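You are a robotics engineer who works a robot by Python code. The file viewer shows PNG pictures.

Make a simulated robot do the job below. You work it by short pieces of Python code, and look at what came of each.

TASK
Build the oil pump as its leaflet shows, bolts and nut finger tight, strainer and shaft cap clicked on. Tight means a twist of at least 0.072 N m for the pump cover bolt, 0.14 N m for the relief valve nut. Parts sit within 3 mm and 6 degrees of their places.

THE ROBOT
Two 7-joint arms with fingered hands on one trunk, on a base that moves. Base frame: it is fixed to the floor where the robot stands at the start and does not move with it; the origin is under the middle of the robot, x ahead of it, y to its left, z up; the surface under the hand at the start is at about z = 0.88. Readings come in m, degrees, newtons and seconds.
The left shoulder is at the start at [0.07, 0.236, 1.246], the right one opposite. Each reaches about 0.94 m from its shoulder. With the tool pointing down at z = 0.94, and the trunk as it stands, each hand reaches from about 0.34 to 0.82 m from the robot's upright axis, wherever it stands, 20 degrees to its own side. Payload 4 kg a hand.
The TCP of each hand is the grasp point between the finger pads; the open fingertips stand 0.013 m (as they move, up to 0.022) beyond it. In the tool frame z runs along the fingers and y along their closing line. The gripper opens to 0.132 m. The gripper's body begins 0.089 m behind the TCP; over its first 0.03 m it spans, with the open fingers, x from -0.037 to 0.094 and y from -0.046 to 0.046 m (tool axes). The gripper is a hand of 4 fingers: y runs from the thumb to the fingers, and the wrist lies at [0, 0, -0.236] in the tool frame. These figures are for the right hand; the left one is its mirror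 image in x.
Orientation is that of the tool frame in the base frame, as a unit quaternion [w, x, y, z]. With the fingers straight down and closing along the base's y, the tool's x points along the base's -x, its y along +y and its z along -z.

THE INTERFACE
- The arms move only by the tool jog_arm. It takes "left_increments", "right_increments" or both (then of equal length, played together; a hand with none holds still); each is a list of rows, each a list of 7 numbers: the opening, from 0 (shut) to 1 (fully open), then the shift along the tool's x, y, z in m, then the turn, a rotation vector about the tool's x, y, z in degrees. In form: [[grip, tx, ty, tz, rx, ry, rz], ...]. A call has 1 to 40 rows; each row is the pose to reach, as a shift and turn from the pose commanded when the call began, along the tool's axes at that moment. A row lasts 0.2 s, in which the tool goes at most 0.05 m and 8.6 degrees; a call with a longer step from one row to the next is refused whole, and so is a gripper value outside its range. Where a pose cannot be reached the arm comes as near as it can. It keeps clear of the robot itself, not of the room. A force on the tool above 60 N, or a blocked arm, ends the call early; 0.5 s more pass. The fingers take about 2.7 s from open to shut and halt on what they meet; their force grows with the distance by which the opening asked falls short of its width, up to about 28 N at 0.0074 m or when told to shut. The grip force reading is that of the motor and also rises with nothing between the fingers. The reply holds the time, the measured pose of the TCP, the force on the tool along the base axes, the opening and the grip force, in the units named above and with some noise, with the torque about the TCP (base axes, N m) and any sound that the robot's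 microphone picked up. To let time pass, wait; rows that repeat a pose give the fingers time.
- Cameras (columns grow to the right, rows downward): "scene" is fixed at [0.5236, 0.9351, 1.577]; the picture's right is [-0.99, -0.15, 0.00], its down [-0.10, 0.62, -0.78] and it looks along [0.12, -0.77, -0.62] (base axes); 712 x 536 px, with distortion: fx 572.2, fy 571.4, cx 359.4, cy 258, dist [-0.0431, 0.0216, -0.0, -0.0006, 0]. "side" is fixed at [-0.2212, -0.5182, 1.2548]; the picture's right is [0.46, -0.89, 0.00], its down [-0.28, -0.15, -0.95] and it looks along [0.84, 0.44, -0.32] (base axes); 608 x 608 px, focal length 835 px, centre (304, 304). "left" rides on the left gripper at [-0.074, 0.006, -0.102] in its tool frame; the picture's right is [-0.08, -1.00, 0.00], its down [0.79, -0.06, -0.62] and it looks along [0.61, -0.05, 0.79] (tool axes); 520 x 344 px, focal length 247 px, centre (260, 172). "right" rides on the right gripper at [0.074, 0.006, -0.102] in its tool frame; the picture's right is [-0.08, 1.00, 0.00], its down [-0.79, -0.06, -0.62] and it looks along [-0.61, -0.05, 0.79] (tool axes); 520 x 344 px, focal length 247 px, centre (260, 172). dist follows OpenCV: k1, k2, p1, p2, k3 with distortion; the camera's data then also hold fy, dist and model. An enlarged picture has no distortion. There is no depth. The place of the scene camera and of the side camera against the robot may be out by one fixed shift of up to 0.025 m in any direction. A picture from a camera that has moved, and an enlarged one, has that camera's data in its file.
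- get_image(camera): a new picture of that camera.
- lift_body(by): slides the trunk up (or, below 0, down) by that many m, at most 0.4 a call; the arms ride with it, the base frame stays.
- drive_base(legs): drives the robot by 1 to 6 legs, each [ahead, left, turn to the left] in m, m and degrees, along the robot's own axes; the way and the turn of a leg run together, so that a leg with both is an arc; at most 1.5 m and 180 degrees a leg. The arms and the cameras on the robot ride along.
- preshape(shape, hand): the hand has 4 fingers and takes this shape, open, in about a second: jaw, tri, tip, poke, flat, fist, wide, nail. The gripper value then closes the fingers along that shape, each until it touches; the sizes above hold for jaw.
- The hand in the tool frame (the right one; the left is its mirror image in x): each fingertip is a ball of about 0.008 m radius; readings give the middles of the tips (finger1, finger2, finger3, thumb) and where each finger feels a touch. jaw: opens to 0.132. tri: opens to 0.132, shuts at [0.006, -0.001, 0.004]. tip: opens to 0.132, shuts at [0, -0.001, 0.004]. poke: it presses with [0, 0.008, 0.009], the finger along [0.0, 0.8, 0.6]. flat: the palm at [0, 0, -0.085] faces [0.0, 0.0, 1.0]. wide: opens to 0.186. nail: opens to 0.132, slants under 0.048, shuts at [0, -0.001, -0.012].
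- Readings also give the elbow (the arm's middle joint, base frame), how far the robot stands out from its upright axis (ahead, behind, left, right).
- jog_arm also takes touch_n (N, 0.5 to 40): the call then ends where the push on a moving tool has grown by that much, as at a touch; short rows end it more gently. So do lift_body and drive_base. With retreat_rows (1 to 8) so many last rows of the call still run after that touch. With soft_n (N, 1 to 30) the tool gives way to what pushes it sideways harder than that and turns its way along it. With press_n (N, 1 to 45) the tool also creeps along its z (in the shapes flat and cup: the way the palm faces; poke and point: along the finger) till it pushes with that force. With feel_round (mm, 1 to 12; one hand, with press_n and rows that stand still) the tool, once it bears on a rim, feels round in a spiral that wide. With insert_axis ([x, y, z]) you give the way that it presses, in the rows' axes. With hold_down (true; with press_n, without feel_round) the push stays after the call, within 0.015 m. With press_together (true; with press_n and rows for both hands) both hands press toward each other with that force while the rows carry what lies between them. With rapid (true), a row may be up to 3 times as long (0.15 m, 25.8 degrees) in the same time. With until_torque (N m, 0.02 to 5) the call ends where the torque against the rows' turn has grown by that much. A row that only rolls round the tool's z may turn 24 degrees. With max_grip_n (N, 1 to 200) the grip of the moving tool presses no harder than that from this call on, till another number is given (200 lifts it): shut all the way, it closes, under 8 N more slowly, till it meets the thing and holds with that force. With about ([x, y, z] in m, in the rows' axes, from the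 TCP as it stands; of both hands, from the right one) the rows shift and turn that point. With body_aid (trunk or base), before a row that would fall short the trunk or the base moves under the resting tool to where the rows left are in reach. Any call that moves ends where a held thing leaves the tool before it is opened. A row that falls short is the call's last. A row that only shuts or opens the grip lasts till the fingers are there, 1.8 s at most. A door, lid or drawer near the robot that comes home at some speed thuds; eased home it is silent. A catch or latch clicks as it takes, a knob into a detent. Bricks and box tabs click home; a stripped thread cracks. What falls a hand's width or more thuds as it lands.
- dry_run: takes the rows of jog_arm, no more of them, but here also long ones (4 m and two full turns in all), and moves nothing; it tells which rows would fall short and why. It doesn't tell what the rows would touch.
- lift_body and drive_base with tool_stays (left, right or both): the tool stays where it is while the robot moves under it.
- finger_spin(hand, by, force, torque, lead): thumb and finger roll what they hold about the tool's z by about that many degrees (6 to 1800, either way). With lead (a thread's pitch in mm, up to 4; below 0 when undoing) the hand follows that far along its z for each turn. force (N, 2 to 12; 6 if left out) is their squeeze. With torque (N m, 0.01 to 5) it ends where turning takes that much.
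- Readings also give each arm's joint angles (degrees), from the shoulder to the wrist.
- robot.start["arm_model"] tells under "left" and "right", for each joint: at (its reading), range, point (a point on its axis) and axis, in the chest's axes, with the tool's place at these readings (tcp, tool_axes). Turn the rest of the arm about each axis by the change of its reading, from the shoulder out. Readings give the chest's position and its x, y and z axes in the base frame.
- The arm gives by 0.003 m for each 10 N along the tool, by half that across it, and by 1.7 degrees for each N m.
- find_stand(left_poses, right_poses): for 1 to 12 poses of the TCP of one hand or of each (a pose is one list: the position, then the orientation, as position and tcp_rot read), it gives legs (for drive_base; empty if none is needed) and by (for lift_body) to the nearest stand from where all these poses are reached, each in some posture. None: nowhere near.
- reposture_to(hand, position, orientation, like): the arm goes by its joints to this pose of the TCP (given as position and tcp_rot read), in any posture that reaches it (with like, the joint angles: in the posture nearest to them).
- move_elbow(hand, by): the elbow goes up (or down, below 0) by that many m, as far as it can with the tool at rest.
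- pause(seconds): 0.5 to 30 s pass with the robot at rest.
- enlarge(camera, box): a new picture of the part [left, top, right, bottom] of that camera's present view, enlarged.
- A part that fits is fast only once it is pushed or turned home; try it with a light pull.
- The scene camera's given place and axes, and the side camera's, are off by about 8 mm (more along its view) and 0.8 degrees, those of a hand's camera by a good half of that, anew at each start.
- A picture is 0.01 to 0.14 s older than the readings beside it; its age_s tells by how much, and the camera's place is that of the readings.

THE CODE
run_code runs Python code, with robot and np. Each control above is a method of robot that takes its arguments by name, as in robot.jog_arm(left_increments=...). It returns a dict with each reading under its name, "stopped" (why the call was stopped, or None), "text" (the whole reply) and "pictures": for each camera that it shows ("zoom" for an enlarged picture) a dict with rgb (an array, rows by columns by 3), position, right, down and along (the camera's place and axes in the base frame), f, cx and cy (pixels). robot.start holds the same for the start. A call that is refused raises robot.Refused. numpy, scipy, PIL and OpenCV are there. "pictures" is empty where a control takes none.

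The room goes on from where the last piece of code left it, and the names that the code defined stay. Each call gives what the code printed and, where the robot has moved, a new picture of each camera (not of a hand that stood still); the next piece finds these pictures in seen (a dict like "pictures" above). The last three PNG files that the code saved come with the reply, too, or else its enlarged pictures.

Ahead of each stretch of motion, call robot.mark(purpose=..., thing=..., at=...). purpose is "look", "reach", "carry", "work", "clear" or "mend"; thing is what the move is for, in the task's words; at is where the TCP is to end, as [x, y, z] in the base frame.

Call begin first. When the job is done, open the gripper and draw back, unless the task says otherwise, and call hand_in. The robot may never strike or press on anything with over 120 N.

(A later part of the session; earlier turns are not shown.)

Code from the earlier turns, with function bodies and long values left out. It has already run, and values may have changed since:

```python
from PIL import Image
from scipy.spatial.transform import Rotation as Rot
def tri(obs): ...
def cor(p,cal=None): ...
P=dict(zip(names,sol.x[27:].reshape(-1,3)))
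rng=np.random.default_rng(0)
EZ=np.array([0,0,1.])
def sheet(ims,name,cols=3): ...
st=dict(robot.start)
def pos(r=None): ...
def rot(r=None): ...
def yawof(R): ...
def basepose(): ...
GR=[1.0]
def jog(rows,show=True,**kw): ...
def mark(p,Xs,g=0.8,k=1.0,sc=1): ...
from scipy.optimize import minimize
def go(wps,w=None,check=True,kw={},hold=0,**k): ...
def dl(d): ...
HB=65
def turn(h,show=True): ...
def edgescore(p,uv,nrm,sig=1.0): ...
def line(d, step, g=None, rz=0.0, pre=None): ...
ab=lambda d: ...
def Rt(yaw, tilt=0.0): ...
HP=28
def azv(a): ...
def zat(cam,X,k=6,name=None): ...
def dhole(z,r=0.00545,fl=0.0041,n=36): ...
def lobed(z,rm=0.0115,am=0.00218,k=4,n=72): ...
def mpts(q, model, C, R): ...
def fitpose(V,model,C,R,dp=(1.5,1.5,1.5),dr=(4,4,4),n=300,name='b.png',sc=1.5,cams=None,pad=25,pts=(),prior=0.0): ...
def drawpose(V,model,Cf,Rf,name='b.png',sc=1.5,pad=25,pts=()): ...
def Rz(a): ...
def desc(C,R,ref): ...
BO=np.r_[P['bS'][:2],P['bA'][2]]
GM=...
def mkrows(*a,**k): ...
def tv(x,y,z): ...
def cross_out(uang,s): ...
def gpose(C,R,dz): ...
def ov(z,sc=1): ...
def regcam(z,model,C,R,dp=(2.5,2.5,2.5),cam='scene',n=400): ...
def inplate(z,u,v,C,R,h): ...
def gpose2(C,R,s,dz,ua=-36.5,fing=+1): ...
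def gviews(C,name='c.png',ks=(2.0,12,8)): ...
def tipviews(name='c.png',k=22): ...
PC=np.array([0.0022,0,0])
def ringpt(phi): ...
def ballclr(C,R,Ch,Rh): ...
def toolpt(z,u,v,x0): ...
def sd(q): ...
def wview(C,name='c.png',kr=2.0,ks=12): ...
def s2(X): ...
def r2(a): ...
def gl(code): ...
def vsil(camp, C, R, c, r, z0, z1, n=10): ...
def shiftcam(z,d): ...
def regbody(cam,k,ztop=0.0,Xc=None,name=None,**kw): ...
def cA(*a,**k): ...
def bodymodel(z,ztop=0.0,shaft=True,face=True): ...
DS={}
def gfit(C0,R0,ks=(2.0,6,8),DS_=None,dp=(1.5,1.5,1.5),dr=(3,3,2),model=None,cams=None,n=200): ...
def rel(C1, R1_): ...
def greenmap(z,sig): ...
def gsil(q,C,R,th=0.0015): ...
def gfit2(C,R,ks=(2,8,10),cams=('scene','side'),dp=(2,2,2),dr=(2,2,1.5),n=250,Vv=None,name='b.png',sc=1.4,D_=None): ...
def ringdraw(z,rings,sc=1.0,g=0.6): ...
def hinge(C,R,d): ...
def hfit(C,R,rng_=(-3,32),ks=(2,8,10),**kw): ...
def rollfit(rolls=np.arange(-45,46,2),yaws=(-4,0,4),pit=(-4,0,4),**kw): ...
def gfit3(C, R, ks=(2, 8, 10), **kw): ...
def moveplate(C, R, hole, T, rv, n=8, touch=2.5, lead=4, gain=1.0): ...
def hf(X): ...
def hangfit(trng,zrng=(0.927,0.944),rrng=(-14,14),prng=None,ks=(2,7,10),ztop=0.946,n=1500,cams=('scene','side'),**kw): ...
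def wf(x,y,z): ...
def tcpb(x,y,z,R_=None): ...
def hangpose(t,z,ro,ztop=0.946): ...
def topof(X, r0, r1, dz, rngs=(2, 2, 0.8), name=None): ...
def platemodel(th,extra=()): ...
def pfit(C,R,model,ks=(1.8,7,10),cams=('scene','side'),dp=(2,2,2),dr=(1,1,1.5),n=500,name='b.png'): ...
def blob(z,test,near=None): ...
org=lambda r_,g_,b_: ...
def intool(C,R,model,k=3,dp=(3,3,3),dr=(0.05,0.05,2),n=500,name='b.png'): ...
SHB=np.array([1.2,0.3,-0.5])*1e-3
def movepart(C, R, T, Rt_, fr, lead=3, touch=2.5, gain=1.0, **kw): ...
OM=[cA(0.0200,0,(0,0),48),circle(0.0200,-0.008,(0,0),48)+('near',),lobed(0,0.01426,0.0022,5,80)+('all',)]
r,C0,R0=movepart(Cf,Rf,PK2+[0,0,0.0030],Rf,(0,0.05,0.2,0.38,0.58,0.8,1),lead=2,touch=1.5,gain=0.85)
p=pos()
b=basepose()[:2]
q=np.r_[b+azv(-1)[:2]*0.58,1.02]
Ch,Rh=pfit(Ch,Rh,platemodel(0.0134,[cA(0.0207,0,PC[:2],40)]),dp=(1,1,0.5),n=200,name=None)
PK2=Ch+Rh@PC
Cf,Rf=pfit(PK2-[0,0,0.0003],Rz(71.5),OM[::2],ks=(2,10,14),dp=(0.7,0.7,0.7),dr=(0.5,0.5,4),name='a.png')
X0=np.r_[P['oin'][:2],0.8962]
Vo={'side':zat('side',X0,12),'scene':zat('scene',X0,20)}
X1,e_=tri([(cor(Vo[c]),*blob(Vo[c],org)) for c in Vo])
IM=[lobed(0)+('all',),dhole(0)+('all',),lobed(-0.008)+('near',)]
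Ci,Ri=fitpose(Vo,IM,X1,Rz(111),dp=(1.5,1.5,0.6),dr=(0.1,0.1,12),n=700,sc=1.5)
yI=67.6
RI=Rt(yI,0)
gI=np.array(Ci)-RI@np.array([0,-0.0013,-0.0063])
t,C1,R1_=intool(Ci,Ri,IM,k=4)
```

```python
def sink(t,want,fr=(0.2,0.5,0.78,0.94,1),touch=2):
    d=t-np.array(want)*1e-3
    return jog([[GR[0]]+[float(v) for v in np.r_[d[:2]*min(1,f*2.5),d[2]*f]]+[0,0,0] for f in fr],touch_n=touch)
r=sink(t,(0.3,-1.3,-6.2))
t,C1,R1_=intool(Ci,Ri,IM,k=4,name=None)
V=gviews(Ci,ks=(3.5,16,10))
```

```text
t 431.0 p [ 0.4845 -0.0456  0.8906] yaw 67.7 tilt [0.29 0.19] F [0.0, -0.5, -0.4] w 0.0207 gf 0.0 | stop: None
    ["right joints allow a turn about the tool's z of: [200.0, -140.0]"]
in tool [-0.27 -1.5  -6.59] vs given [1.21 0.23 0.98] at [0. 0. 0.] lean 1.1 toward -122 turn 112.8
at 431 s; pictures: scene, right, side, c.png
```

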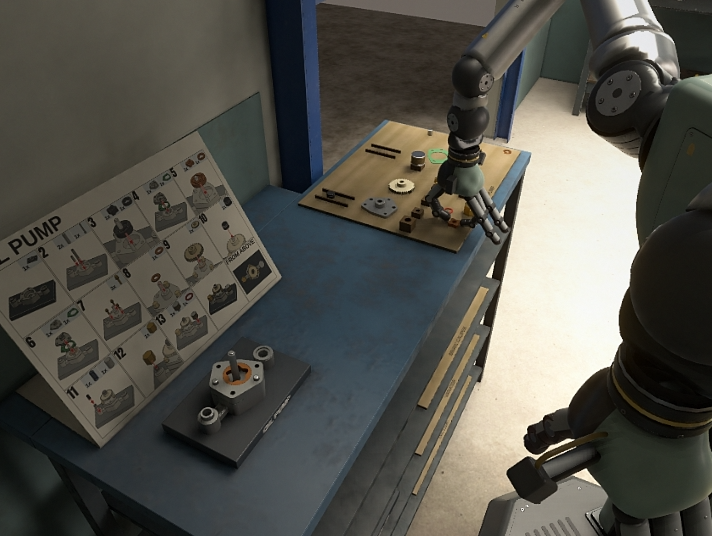

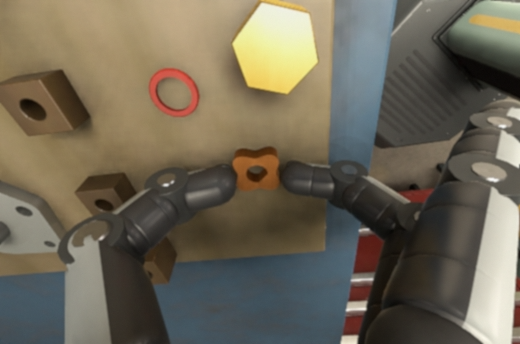

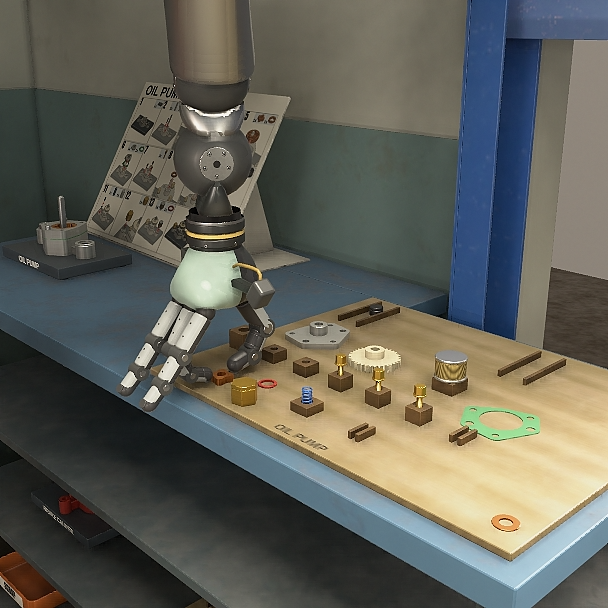

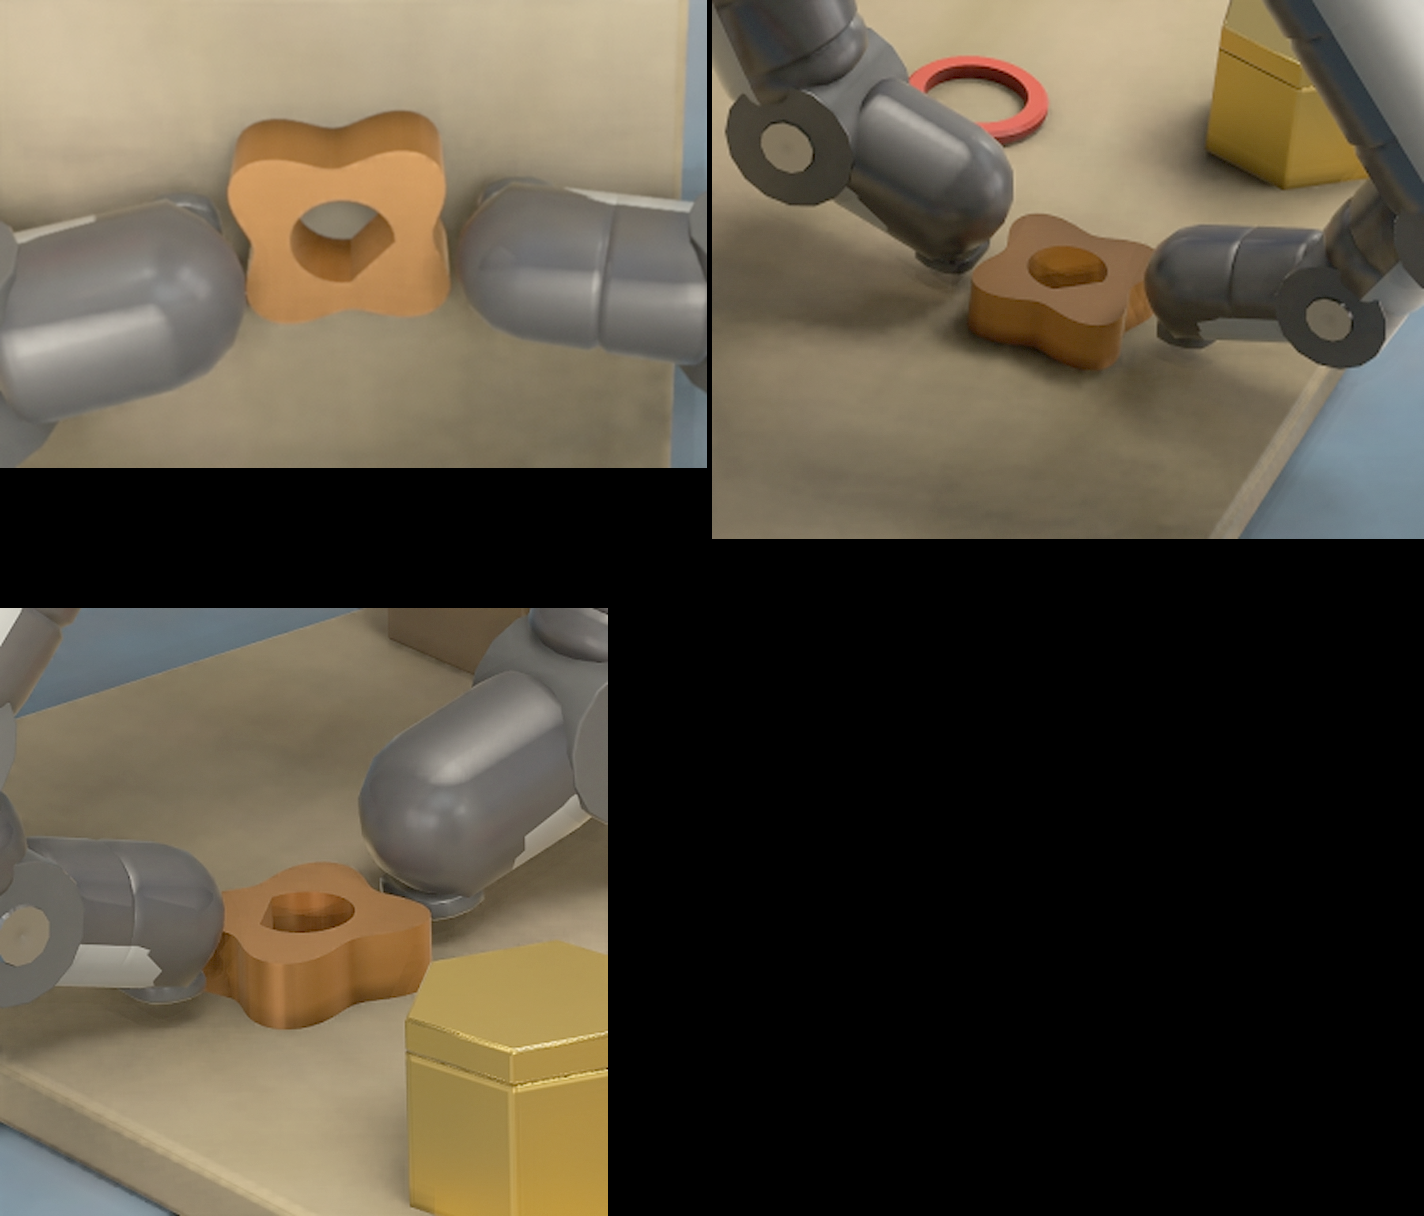

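```python
r=jog([[0.004/0.132,0,0,0,0,0,0]]*2,max_grip_n=4)
assert 0.009<st['right_grip_width']<0.016
p0=pos()
robot.mark(purpose='carry',thing='inner rotor',at=[float(v) for v in p0+[0,0,0.015]])
r=jog([[GR[0]]+dl([0,0,z*1e-3])+[0,0,0] for z in (1,3,6.5,10.5,13.5,15)])
t,C1,R1_=intool(Ci+[0,0,0.0145],Ri,IM,k=4,name='b.png',dr=(6,6,3),dp=(2,2,2),n=900)
V=gviews(C1,ks=(3.5,16,10))
```

```text
t 432.3 p [ 0.4843 -0.0455  0.8905] yaw 67.7 tilt [0.29 0.19] F [-0.5, -0.3, -0.1] w 0.014 gf 4.0 | stop: None
    ['left_mean force: [-0.06, 0.12, 0.02]', 'right_mean force: [0.29, 0.08, 0.21]', 'right_touch: [-, [-0.0005, 0.0089, -0.0038], -, [0.0001, -0.0122, -0.0034]]', "right joints allow a turn about the tool's z of: [200.0, -140.0]"]
t 434.1 p [ 0.4815 -0.0453  0.9046] yaw 67.8 tilt [0.29 0.19] F [-0.1, -0.3, -0.4] w 0.014 gf 4.1 | stop: None
    ['right_touch: [-, [0.0, 0.0085, -0.0039], -, [0.0006, -0.0123, -0.0027]]', "right joints allow a turn about the tool's z of: [200.0, -140.0]"]
in tool [-0.4  -2.22 -6.76] vs given [-1.01 -0.35  0.65] at [0. 0. 0.] lean 1.0 toward -117 turn 112.4
at 434 s; pictures: scene, right, side, b.png, c.png
```

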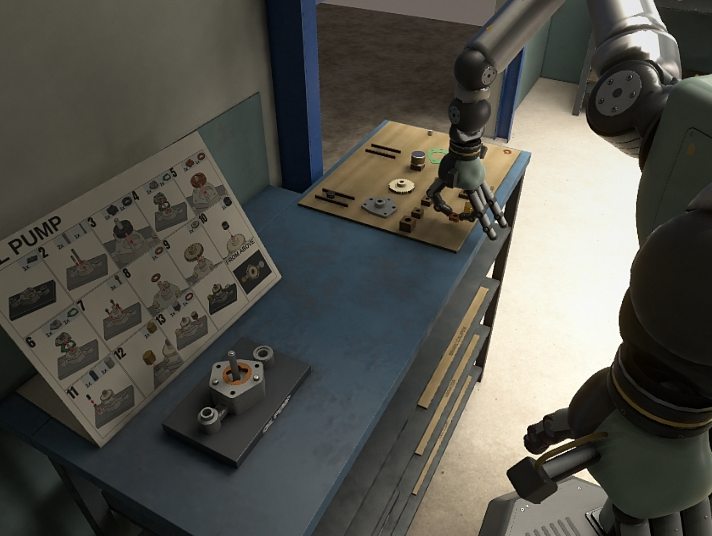

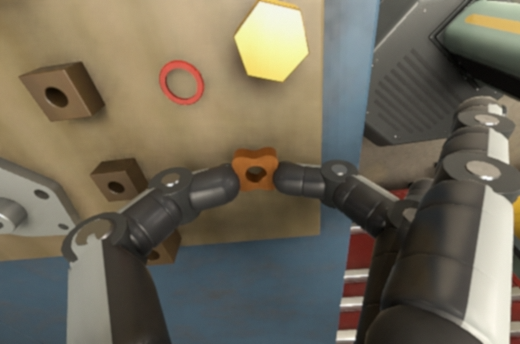

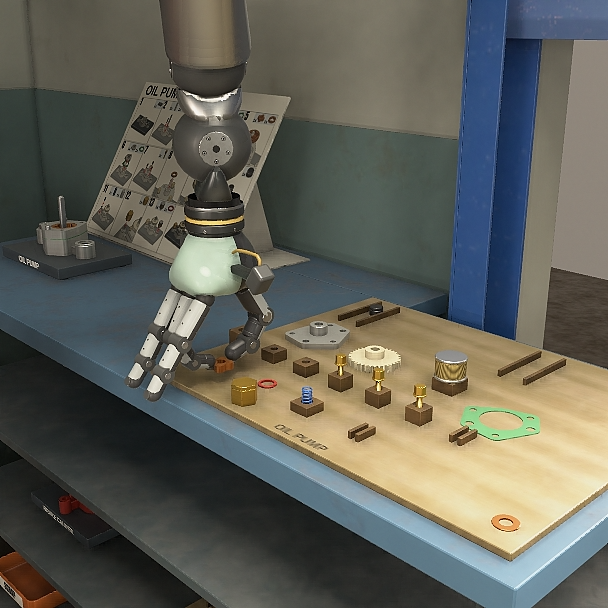

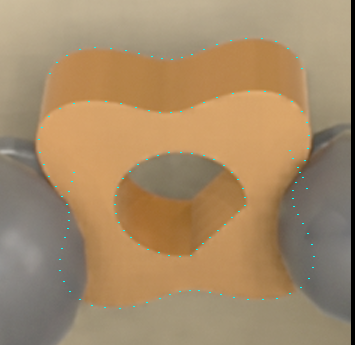

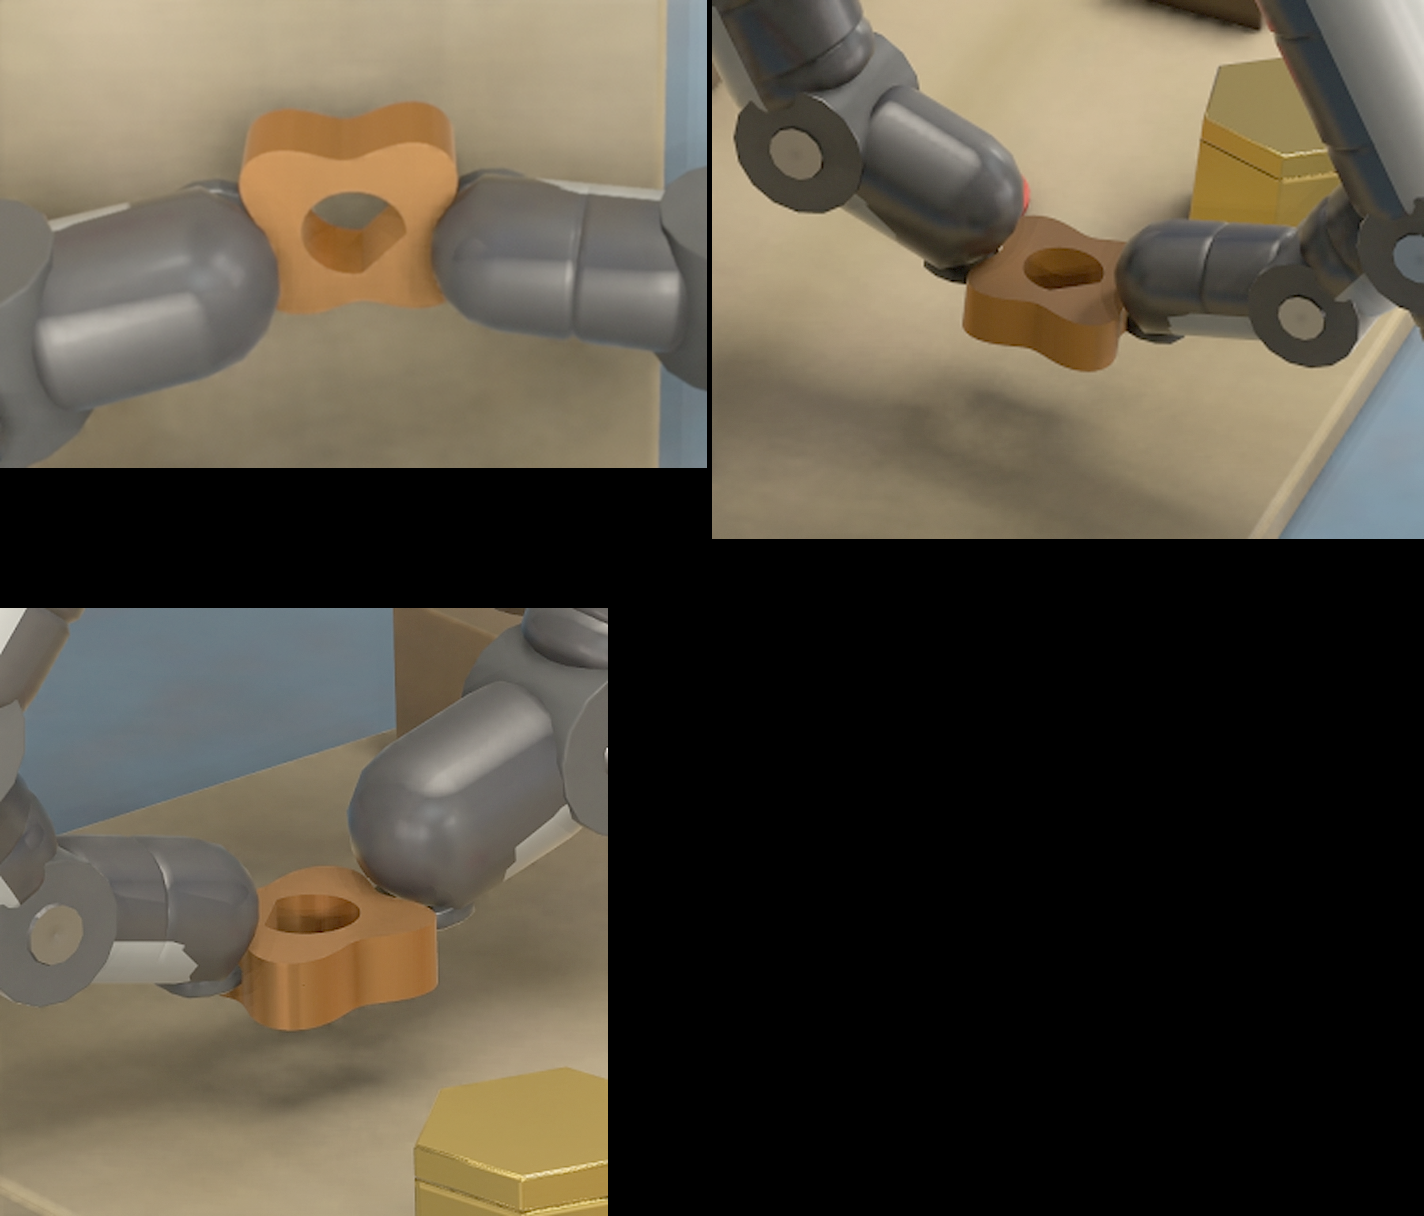

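```python
IT=(t.copy(),rot().T@Rz(112.4))
def shafttop(X=None):
    X=P['topS'] if X is None else X
    Vv={c:shiftcam(zat(c,X,k),DS[c]) for c,k in(('scene',30),('side',40))}
    a_=np.arccos(3.8/5.0)
    m=[cA(0.003,0,(0,0),16),dhole(-0.0023,0.005,0.0038,36)+('all',)]+[(np.c_[np.full(8,0.0038),np.full(8,s_*0.005*np.sin(a_)),np.linspace(-0.012,-0.003,8)],np.tile(EZ,(8,1)).astype(float),'all') for s_ in(1,-1)]
    C1,R1_=fitpose(Vv,m,X,Rz(251),dp=(1.5,1.5,0.5),dr=(0.1,0.1,5),n=600,name='a.png');desc(C1,R1_,np.r_[P['bS'][:2],0.9883]);return C1,R1_
P['topS'],RS=shafttop();fS=np.degrees(np.arctan2(RS[1,0],RS[0,0]))%360
Rg=Rz(fS)@IT[1].T;yP=yawof(Rg)%360;print(yP)
g=P['topS']+[0,0,0.008+0.004]-Rg@IT[0]-SHB
robot.mark(purpose='carry',thing='inner rotor',at=[float(g[0]),float(g[1]),0.94])
p=pos();b=basepose()[:2];q=np.r_[b+azv(-40)[:2]*0.62,0.99]
go([p+[0,0,0.05],q],acc=0.007,vmax=0.03,rnd=0.03,yaw=125,R1=Rot.from_euler('z',125-yP,degrees=True).as_matrix()@Rg,rspan=(0.25,1))
turn(HB)
assert st.get('right_touch')
go([[g[0]-0.01,g[1]-0.06,1.012],[g[0],g[1],1.01],g],acc=0.007,vmax=0.03,rnd=0.008,yaw=yP,R1=Rg,rspan=(0,0.7))
C0=pos()+SHB+rot()@IT[0]
V=gviews(C0,ks=(3.5,14,20))
```

```text
at [-0.3  -0.26  0.16] lean 3.4 toward -160 turn 253.2
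208.6650931590481
t 437.1 p [ 0.5663 -0.063   0.9897] yaw 124.7 tilt [-0.15  0.21] F [0.2, 0.0, 0.6] w 0.014 gf 4.3 | stop: None
    ['right_touch: [-, [-0.0002, 0.0089, -0.0043], -, [0.0001, -0.0117, -0.0035]]', "right joints allow a turn about the tool's z of: [260.0, -90.0]"]
t 439.4 p [0.7097 0.3034 0.9903] yaw 161.6 tilt [-0.19  0.26] F [0.7, -0.6, -0.1] w 0.014 gf 4.0 | stop: None
    ['right_touch: [-, [-0.0016, 0.0091, -0.0039], -, [-0.0009, -0.0126, -0.0023]]']
t 442.4 p [0.7864 0.4465 0.9948] yaw -151.6 tilt [-0.33  0.39] F [-0.1, -0.1, -0.5] w 0.014 gf 3.7 | stop: None
    ['right_touch: [-, [-0.0012, 0.0085, -0.0038], -, [-0.0013, -0.012, -0.0032]]', "right joints allow a turn about the tool's z of: [300.0, -60.0]"]
at 442 s; pictures: scene, right, left, side, a.png, c.png
```

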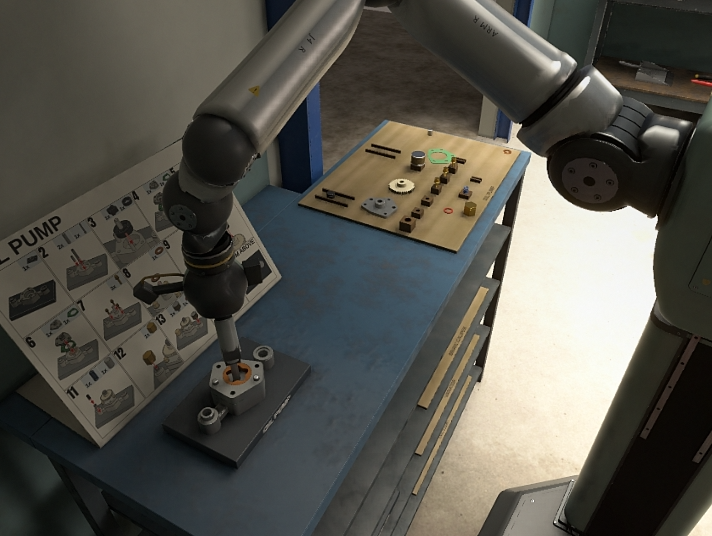

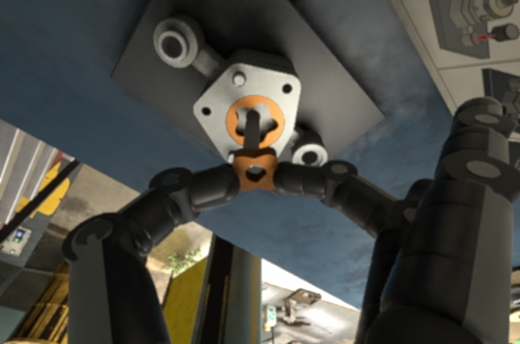

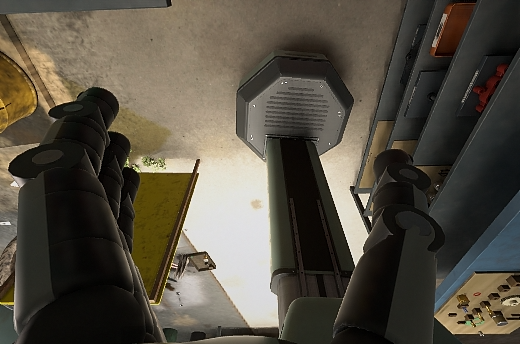

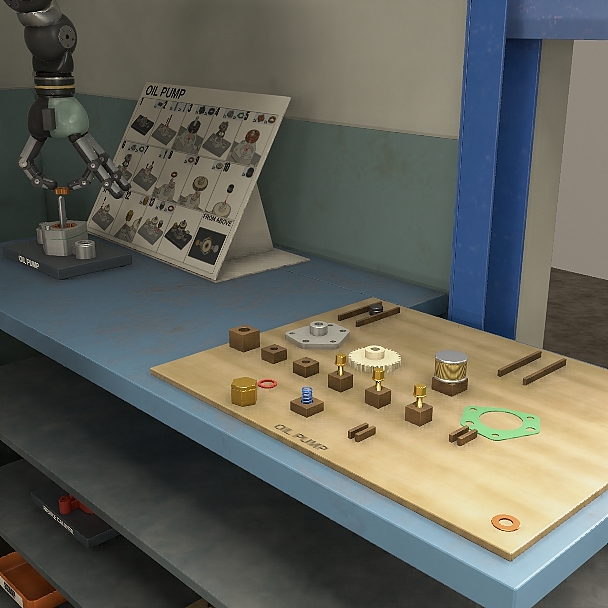

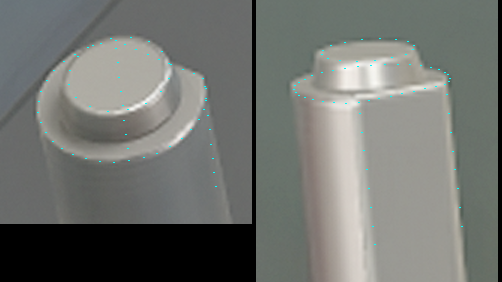

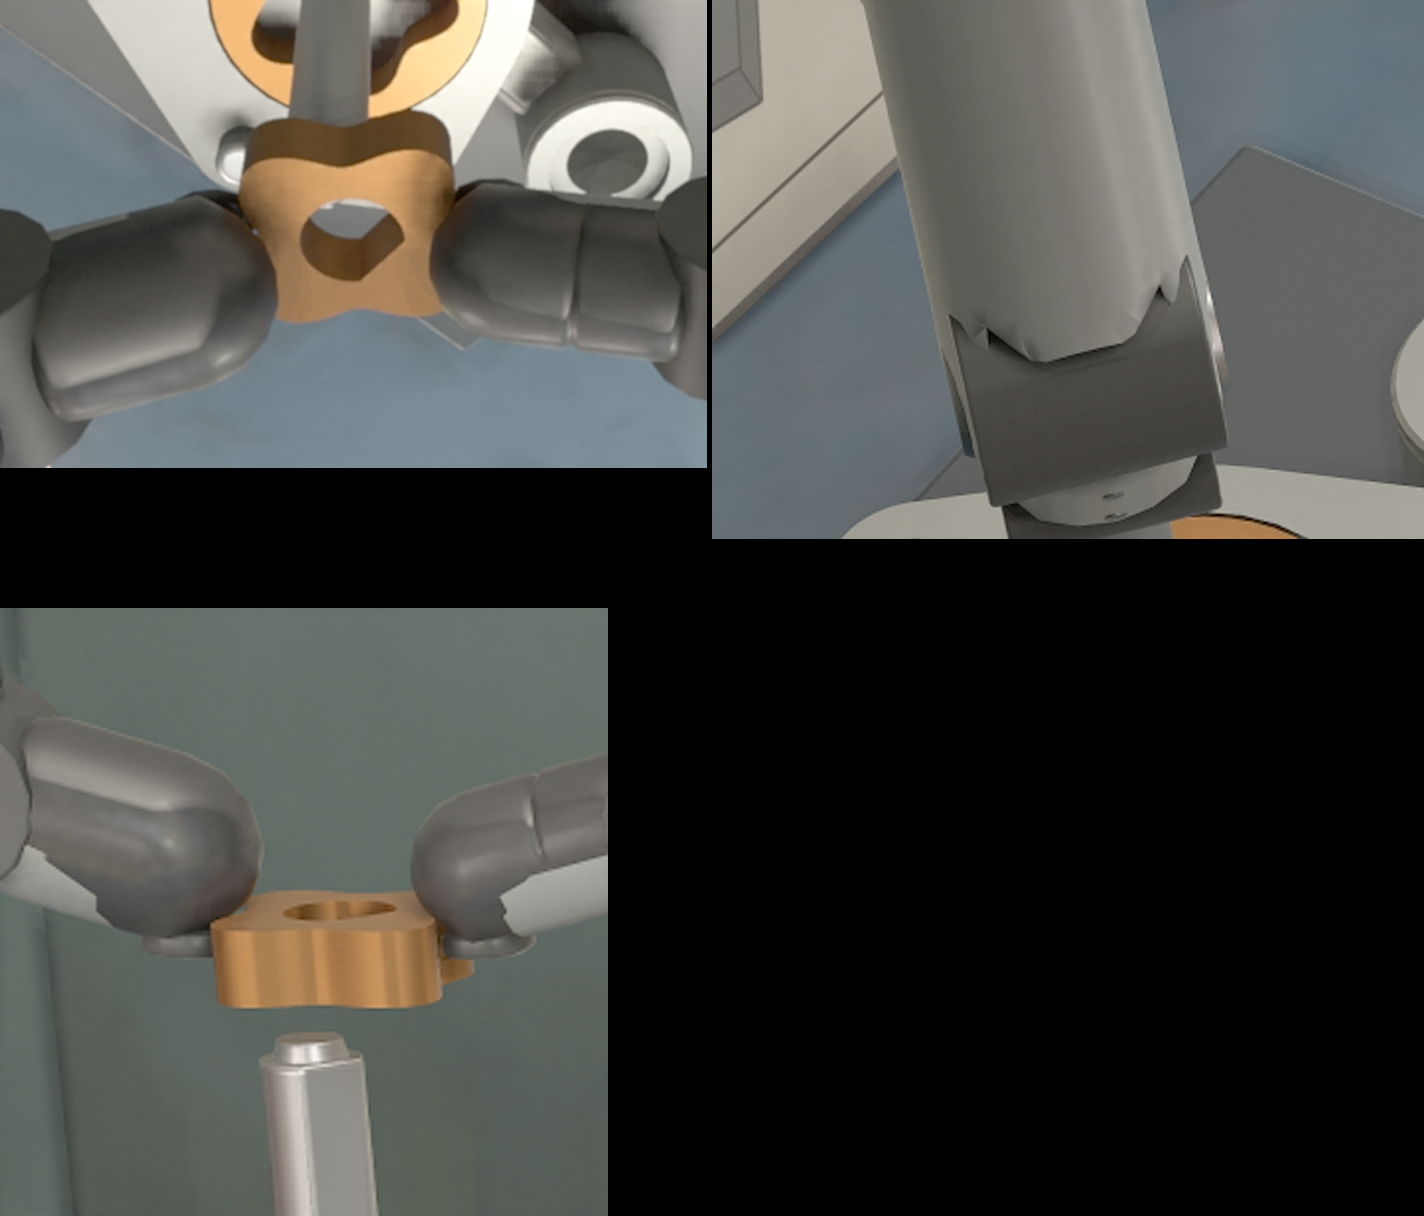

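```python
HTOP=[GM[0]]+[GM[i] for i in(2,3,5)]+[cA(0.0204,0,PC[:2],40)]
def heldfit(model,Rw,tin,ref,kr=(4,2),ks=20,scene=False,srch=2.5,dr=(2,2,2),fixed=None,ksc=14):
    # pose of the held part: hand camera tied to the fixed work, joined with the side (and scene) view
    Cr_=pos()+rot()@tin;zr=zat('right',Cr_,kr[0])
    C1,R1_=fitpose({'right':zr},model,Cr_,Rw,dp=(0.8,0.8,0.8),dr=dr,n=150,name=None)
    mB,CB,RB_=fixed or(HTOP,Ch,Rh);zb=zat('right',CB,kr[1]);zb=shiftcam(zb,np.array(zr['position'])-np.array(zb['position']))
    Vs={'side':shiftcam(zat('side',C1+SHB,ks),DS['side'])}
    if scene: Vs['scene']=shiftcam(zat('scene',C1+SHB,ksc),DS['scene'])
    Q={c:cor(Vs[c]) for c in Vs};qb=cor(zb)
    def f(x,sig):
        s_=x*1e-3
        return -edgescore(zb,*mpts(qb,mB,CB-s_,RB_),sig).mean()-sum(edgescore(Vs[c],*mpts(Q[c],model,C1+s_,Rw),sig).mean() for c in Vs)
    cand=sorted(SHB*1e3+rng.uniform(-srch,srch,(700,3)),key=lambda x:f(x,2.5))[:4];res=[]
    for x in cand:
        for sig,h in((2.5,0.4),(1.0,0.15)):
            o=minimize(f,x,args=(sig,),method='Nelder-Mead',options=dict(initial_simplex=x+np.vstack([np.zeros(3),h*np.eye(3)]),xatol=0.01));x=o.x
        res.append(o)
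    s_=min(res,key=lambda o:o.fun).x*1e-3;ims=[]
    for Vv,m,C_,R_ in[({'right':zr},model,C1,R1_),({'right':zb},mB,CB-s_,RB_)]+[({c:Vs[c]},model,C1+s_,Rw) for c in Vs]:
        drawpose(Vv,m,C_,R_,'b.png',1.4);ims.append(np.array(Image.open('b.png')))
    sheet(ims,'b.png',len(ims));print('shift',(s_*1e3).round(1),'in tool',(rot().T@(C1-pos())*1e3).round(1),end=' ');desc(C1+s_,R1_,ref)
    return C1+s_,R1_
Cf,Rf=heldfit(IM,rot()@IT[1],IT[0],P['topS'])
```

```text
shift [ 3.5 -2.   0.2] in tool [-0.4 -2.2 -6. ] at [ 3.24 -1.94 12.54] lean 2.0 toward 24 turn 253.2
at 442 s; pictures: b.png
```

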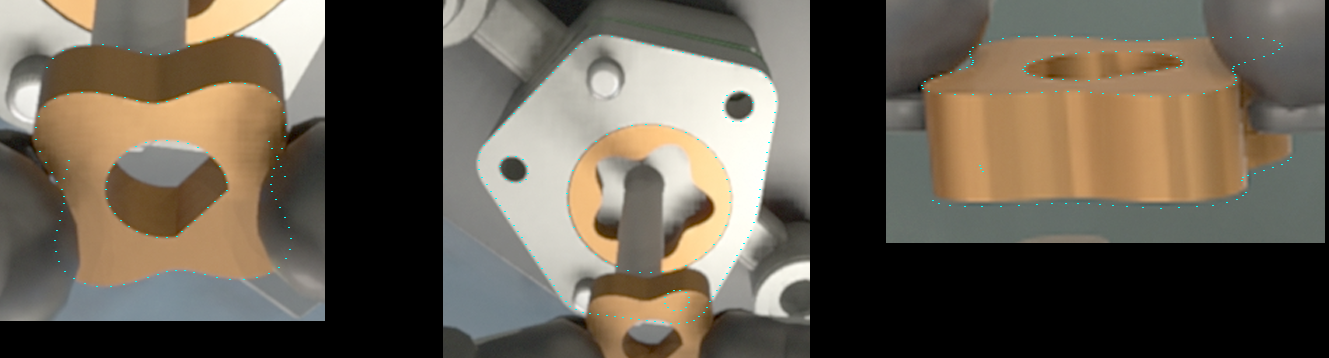

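```python
r,C0,R0=movepart(Cf,Rf,P['topS']+[0,0,0.008-0.0006],Rf,(0.1,0.3,0.55,0.8,1),lead=3,touch=2,gain=0.9)
Cf,Rf=heldfit(IM,rot()@IT[1],IT[0],P['topS'])
# cross-check of the sideways place by the thumb's joint in the scene view
zs=shiftcam(zat('scene',Cf,14),DS['scene']);pw=Cf-rot()@IT[0]
Image.fromarray(mark(zs,[pw+tv(x,y,z) for x in(-10.4,0,10.4) for y,z in((-62,-36),(-60,-48),(-50,-15))],0.6)).save('c.png')
```

```text
t 443.8 p [0.7833 0.4493 0.9895] yaw -151.6 tilt [-0.33  0.39] F [0.6, -0.1, -0.3] w 0.014 gf 4.3 | stop: None
    ['right_touch: [-, [-0.0012, 0.0087, -0.0046], -, [-0.0015, -0.0117, -0.0032]]', "right joints allow a turn about the tool's z of: [300.0, -60.0]"]
[None, [-0.0012, 0.0087, -0.0046], None, [-0.0015, -0.0117, -0.0032]]
shift [ 3.6 -2.1  0.6] in tool [-0.6 -2.3 -5.9] at [-0.64 -0.46  7.59] lean 2.0 toward 20 turn 253.2
at 444 s; pictures: scene, right, side, b.png, c.png
```

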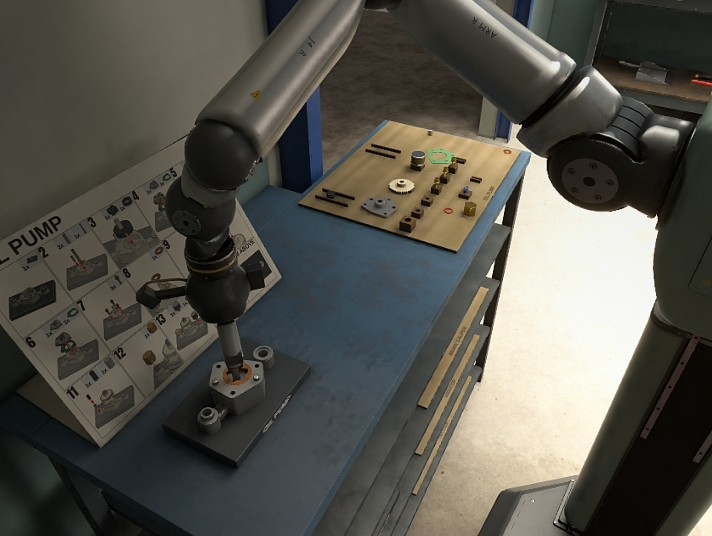

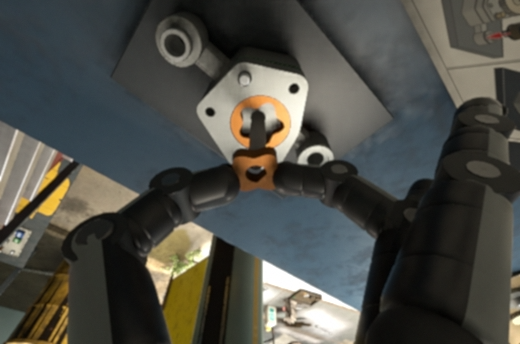

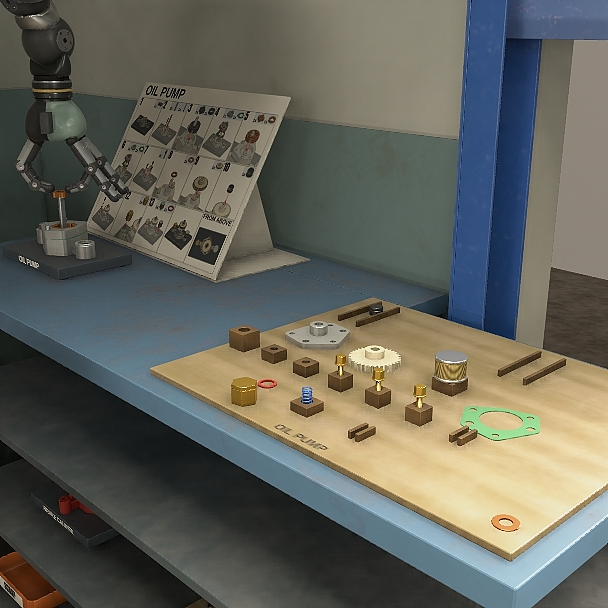

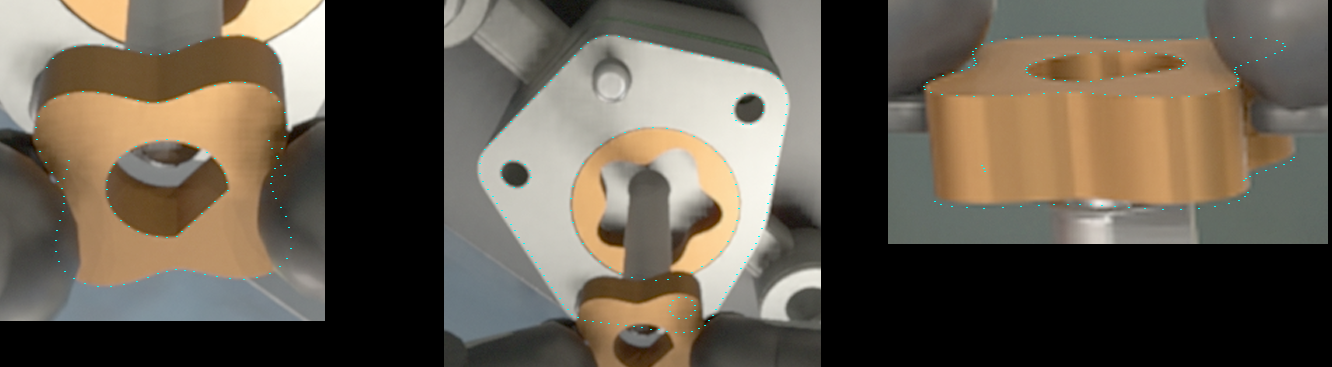

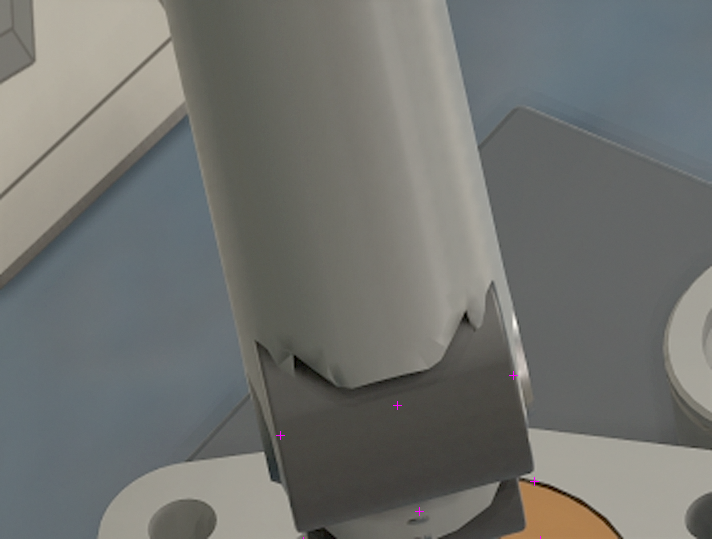

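```python
dz_=(Cf[2]-0.008-0.9425)*1e3
zs_=np.array([0.2,0.8,1.6,2.5,3.5,5,7.5,11,15.5,20.5,25.5,30.5,35,39,42.3,44.5]);zs_=np.r_[zs_[zs_<dz_-0.5],dz_]
robot.mark(purpose='carry',thing='inner rotor',at=[float(v) for v in pos()-[0,0,dz_*1e-3]])
r,C0,R0=movepart(Cf,Rf,np.r_[P['topS'][:2],0.9505],Rf,zs_/dz_,lead=2,touch=1.5,gain=0.85)
print(ab(C0-P['topS']))
V=gviews(C0,ks=(3,14,20))
```

```text
t 447.4 p [0.7844 0.4499 0.9439] yaw -151.6 tilt [-0.33  0.39] F [-0.3, -0.9, -0.6] w 0.0135 gf 4.5 | stop: None
    ['right_touch: [-, [0.0002, 0.0088, -0.0033], -, [-0.0004, -0.0115, -0.0031]]', "right joints allow a turn about the tool's z of: [300.0, -70.0]"]
[None, [0.0002, 0.0088, -0.0033], None, [-0.0004, -0.0115, -0.0031]]
[ -0.1   -0.07 -37.96]
at 447 s; pictures: scene, right, side, c.png
```

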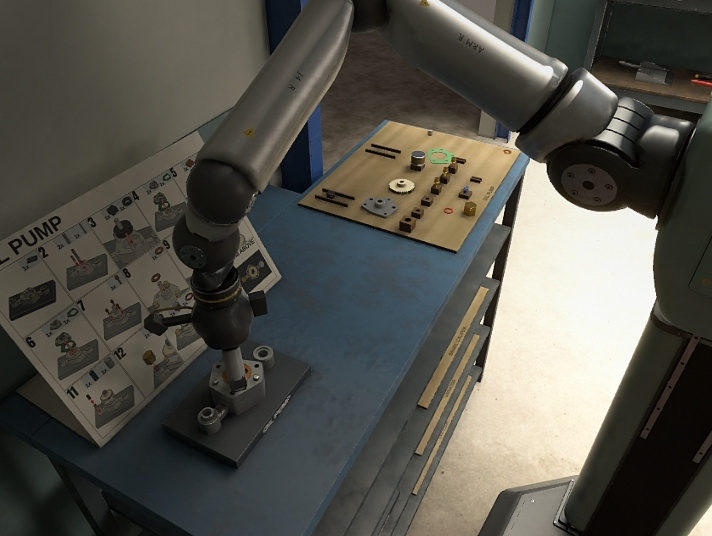

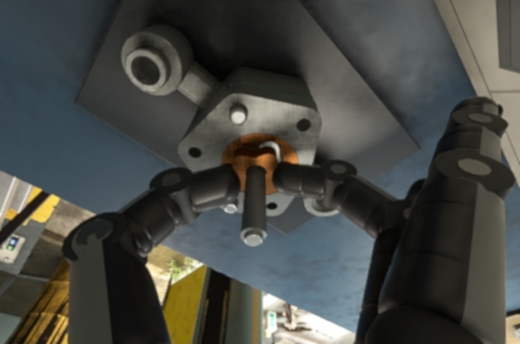

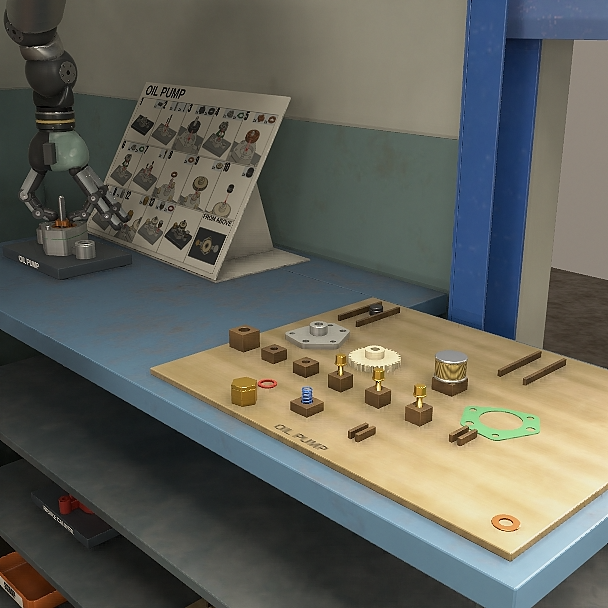

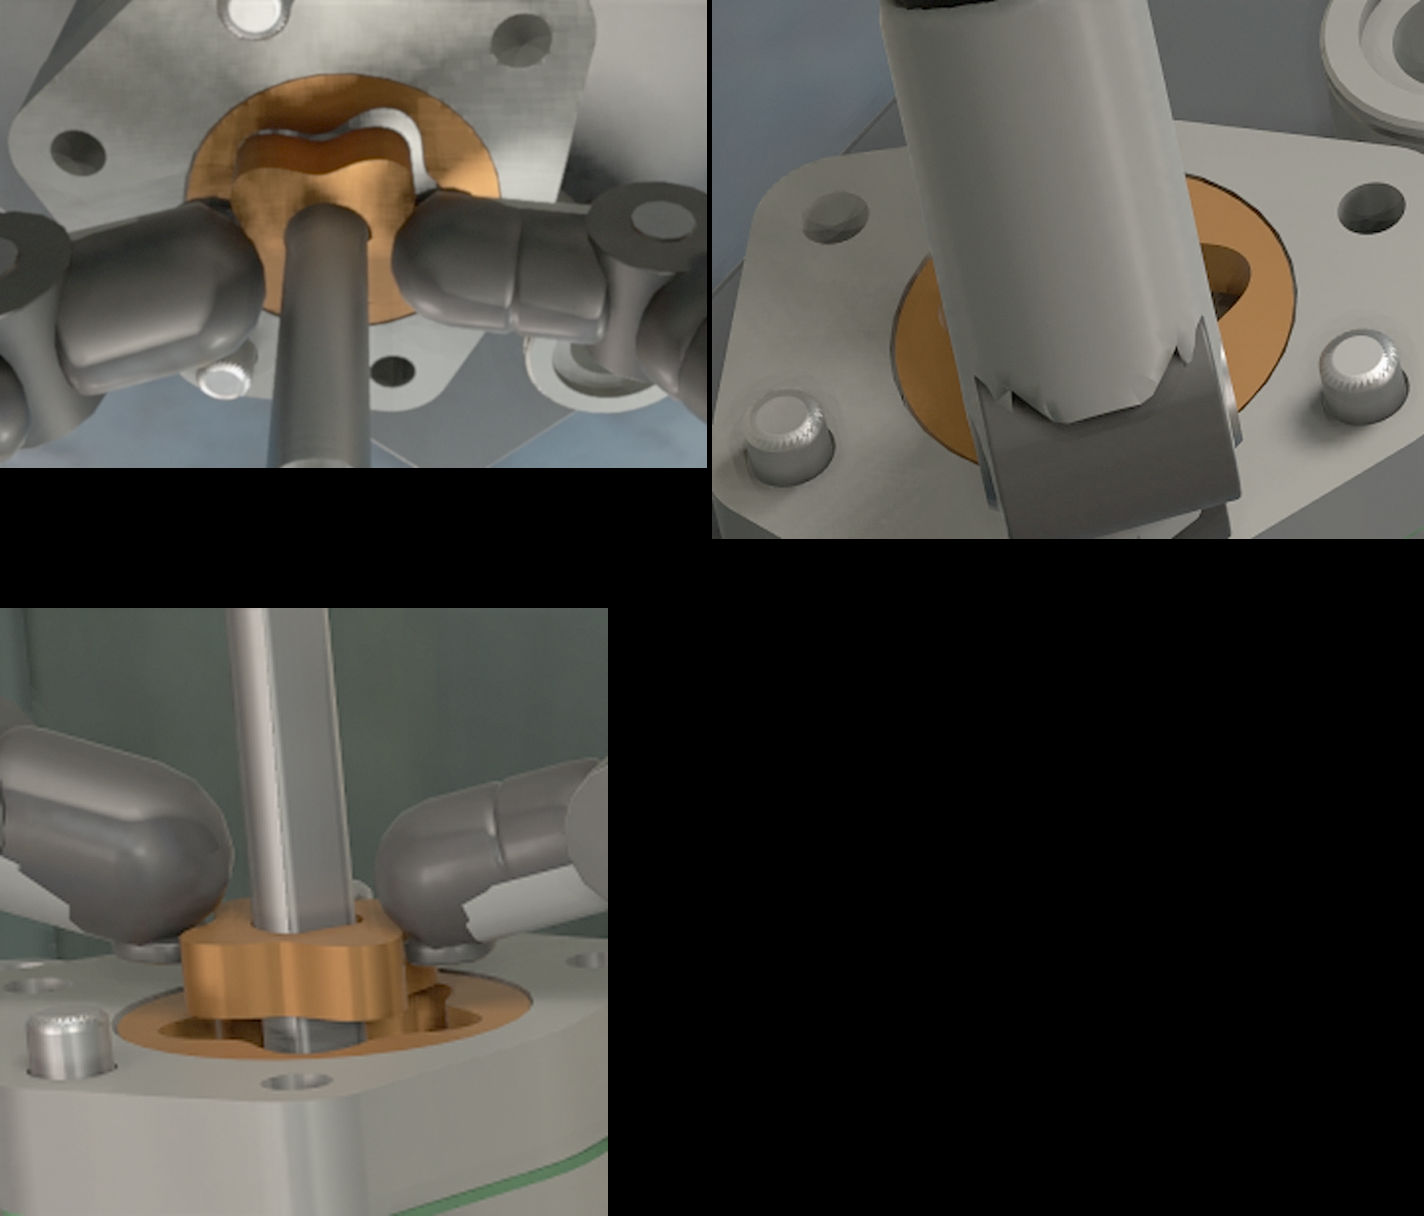

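```python
r=jog(line([0,0,-0.0058],0.0009),touch_n=2)
print(st.get('right_touch'))
robot.mark(purpose='clear',thing='inner rotor',at=[float(v) for v in pos()+[0,0,0.065]])
g_=0.024/0.132
r=jog([[g_,0,0,0,0,0,0]]*2+[[g_]+dl([0,0,z*1e-3])+[0,0,0] for z in(3,10,22,37,50,59,63)])
V=gviews(PK2,ks=(2.5,12,16))
```

```text
t 449.3 p [0.7843 0.4481 0.9379] yaw -151.6 tilt [-0.33  0.39] F [0.4, -0.6, 0.9] w 0.0093 gf 3.8 | stop: None
    ['right_touch: [-, [-0.0004, 0.0029, -0.0112], -, [0.0, -0.007, -0.0142]]', "right joints allow a turn about the tool's z of: [300.0, -70.0]"]
[None, [-0.0004, 0.0029, -0.0112], None, [0.0, -0.007, -0.0142]]
t 452.6 p [0.7838 0.4504 1.0011] yaw -151.6 tilt [-0.33 -0.08] F [0.1, 0.0, 0.2] w 0.0239 gf 0.0 | stop: None
    ["right joints allow a turn about the tool's z of: [300.0, -60.0]"]
at 453 s; pictures: scene, right, side, c.png
```

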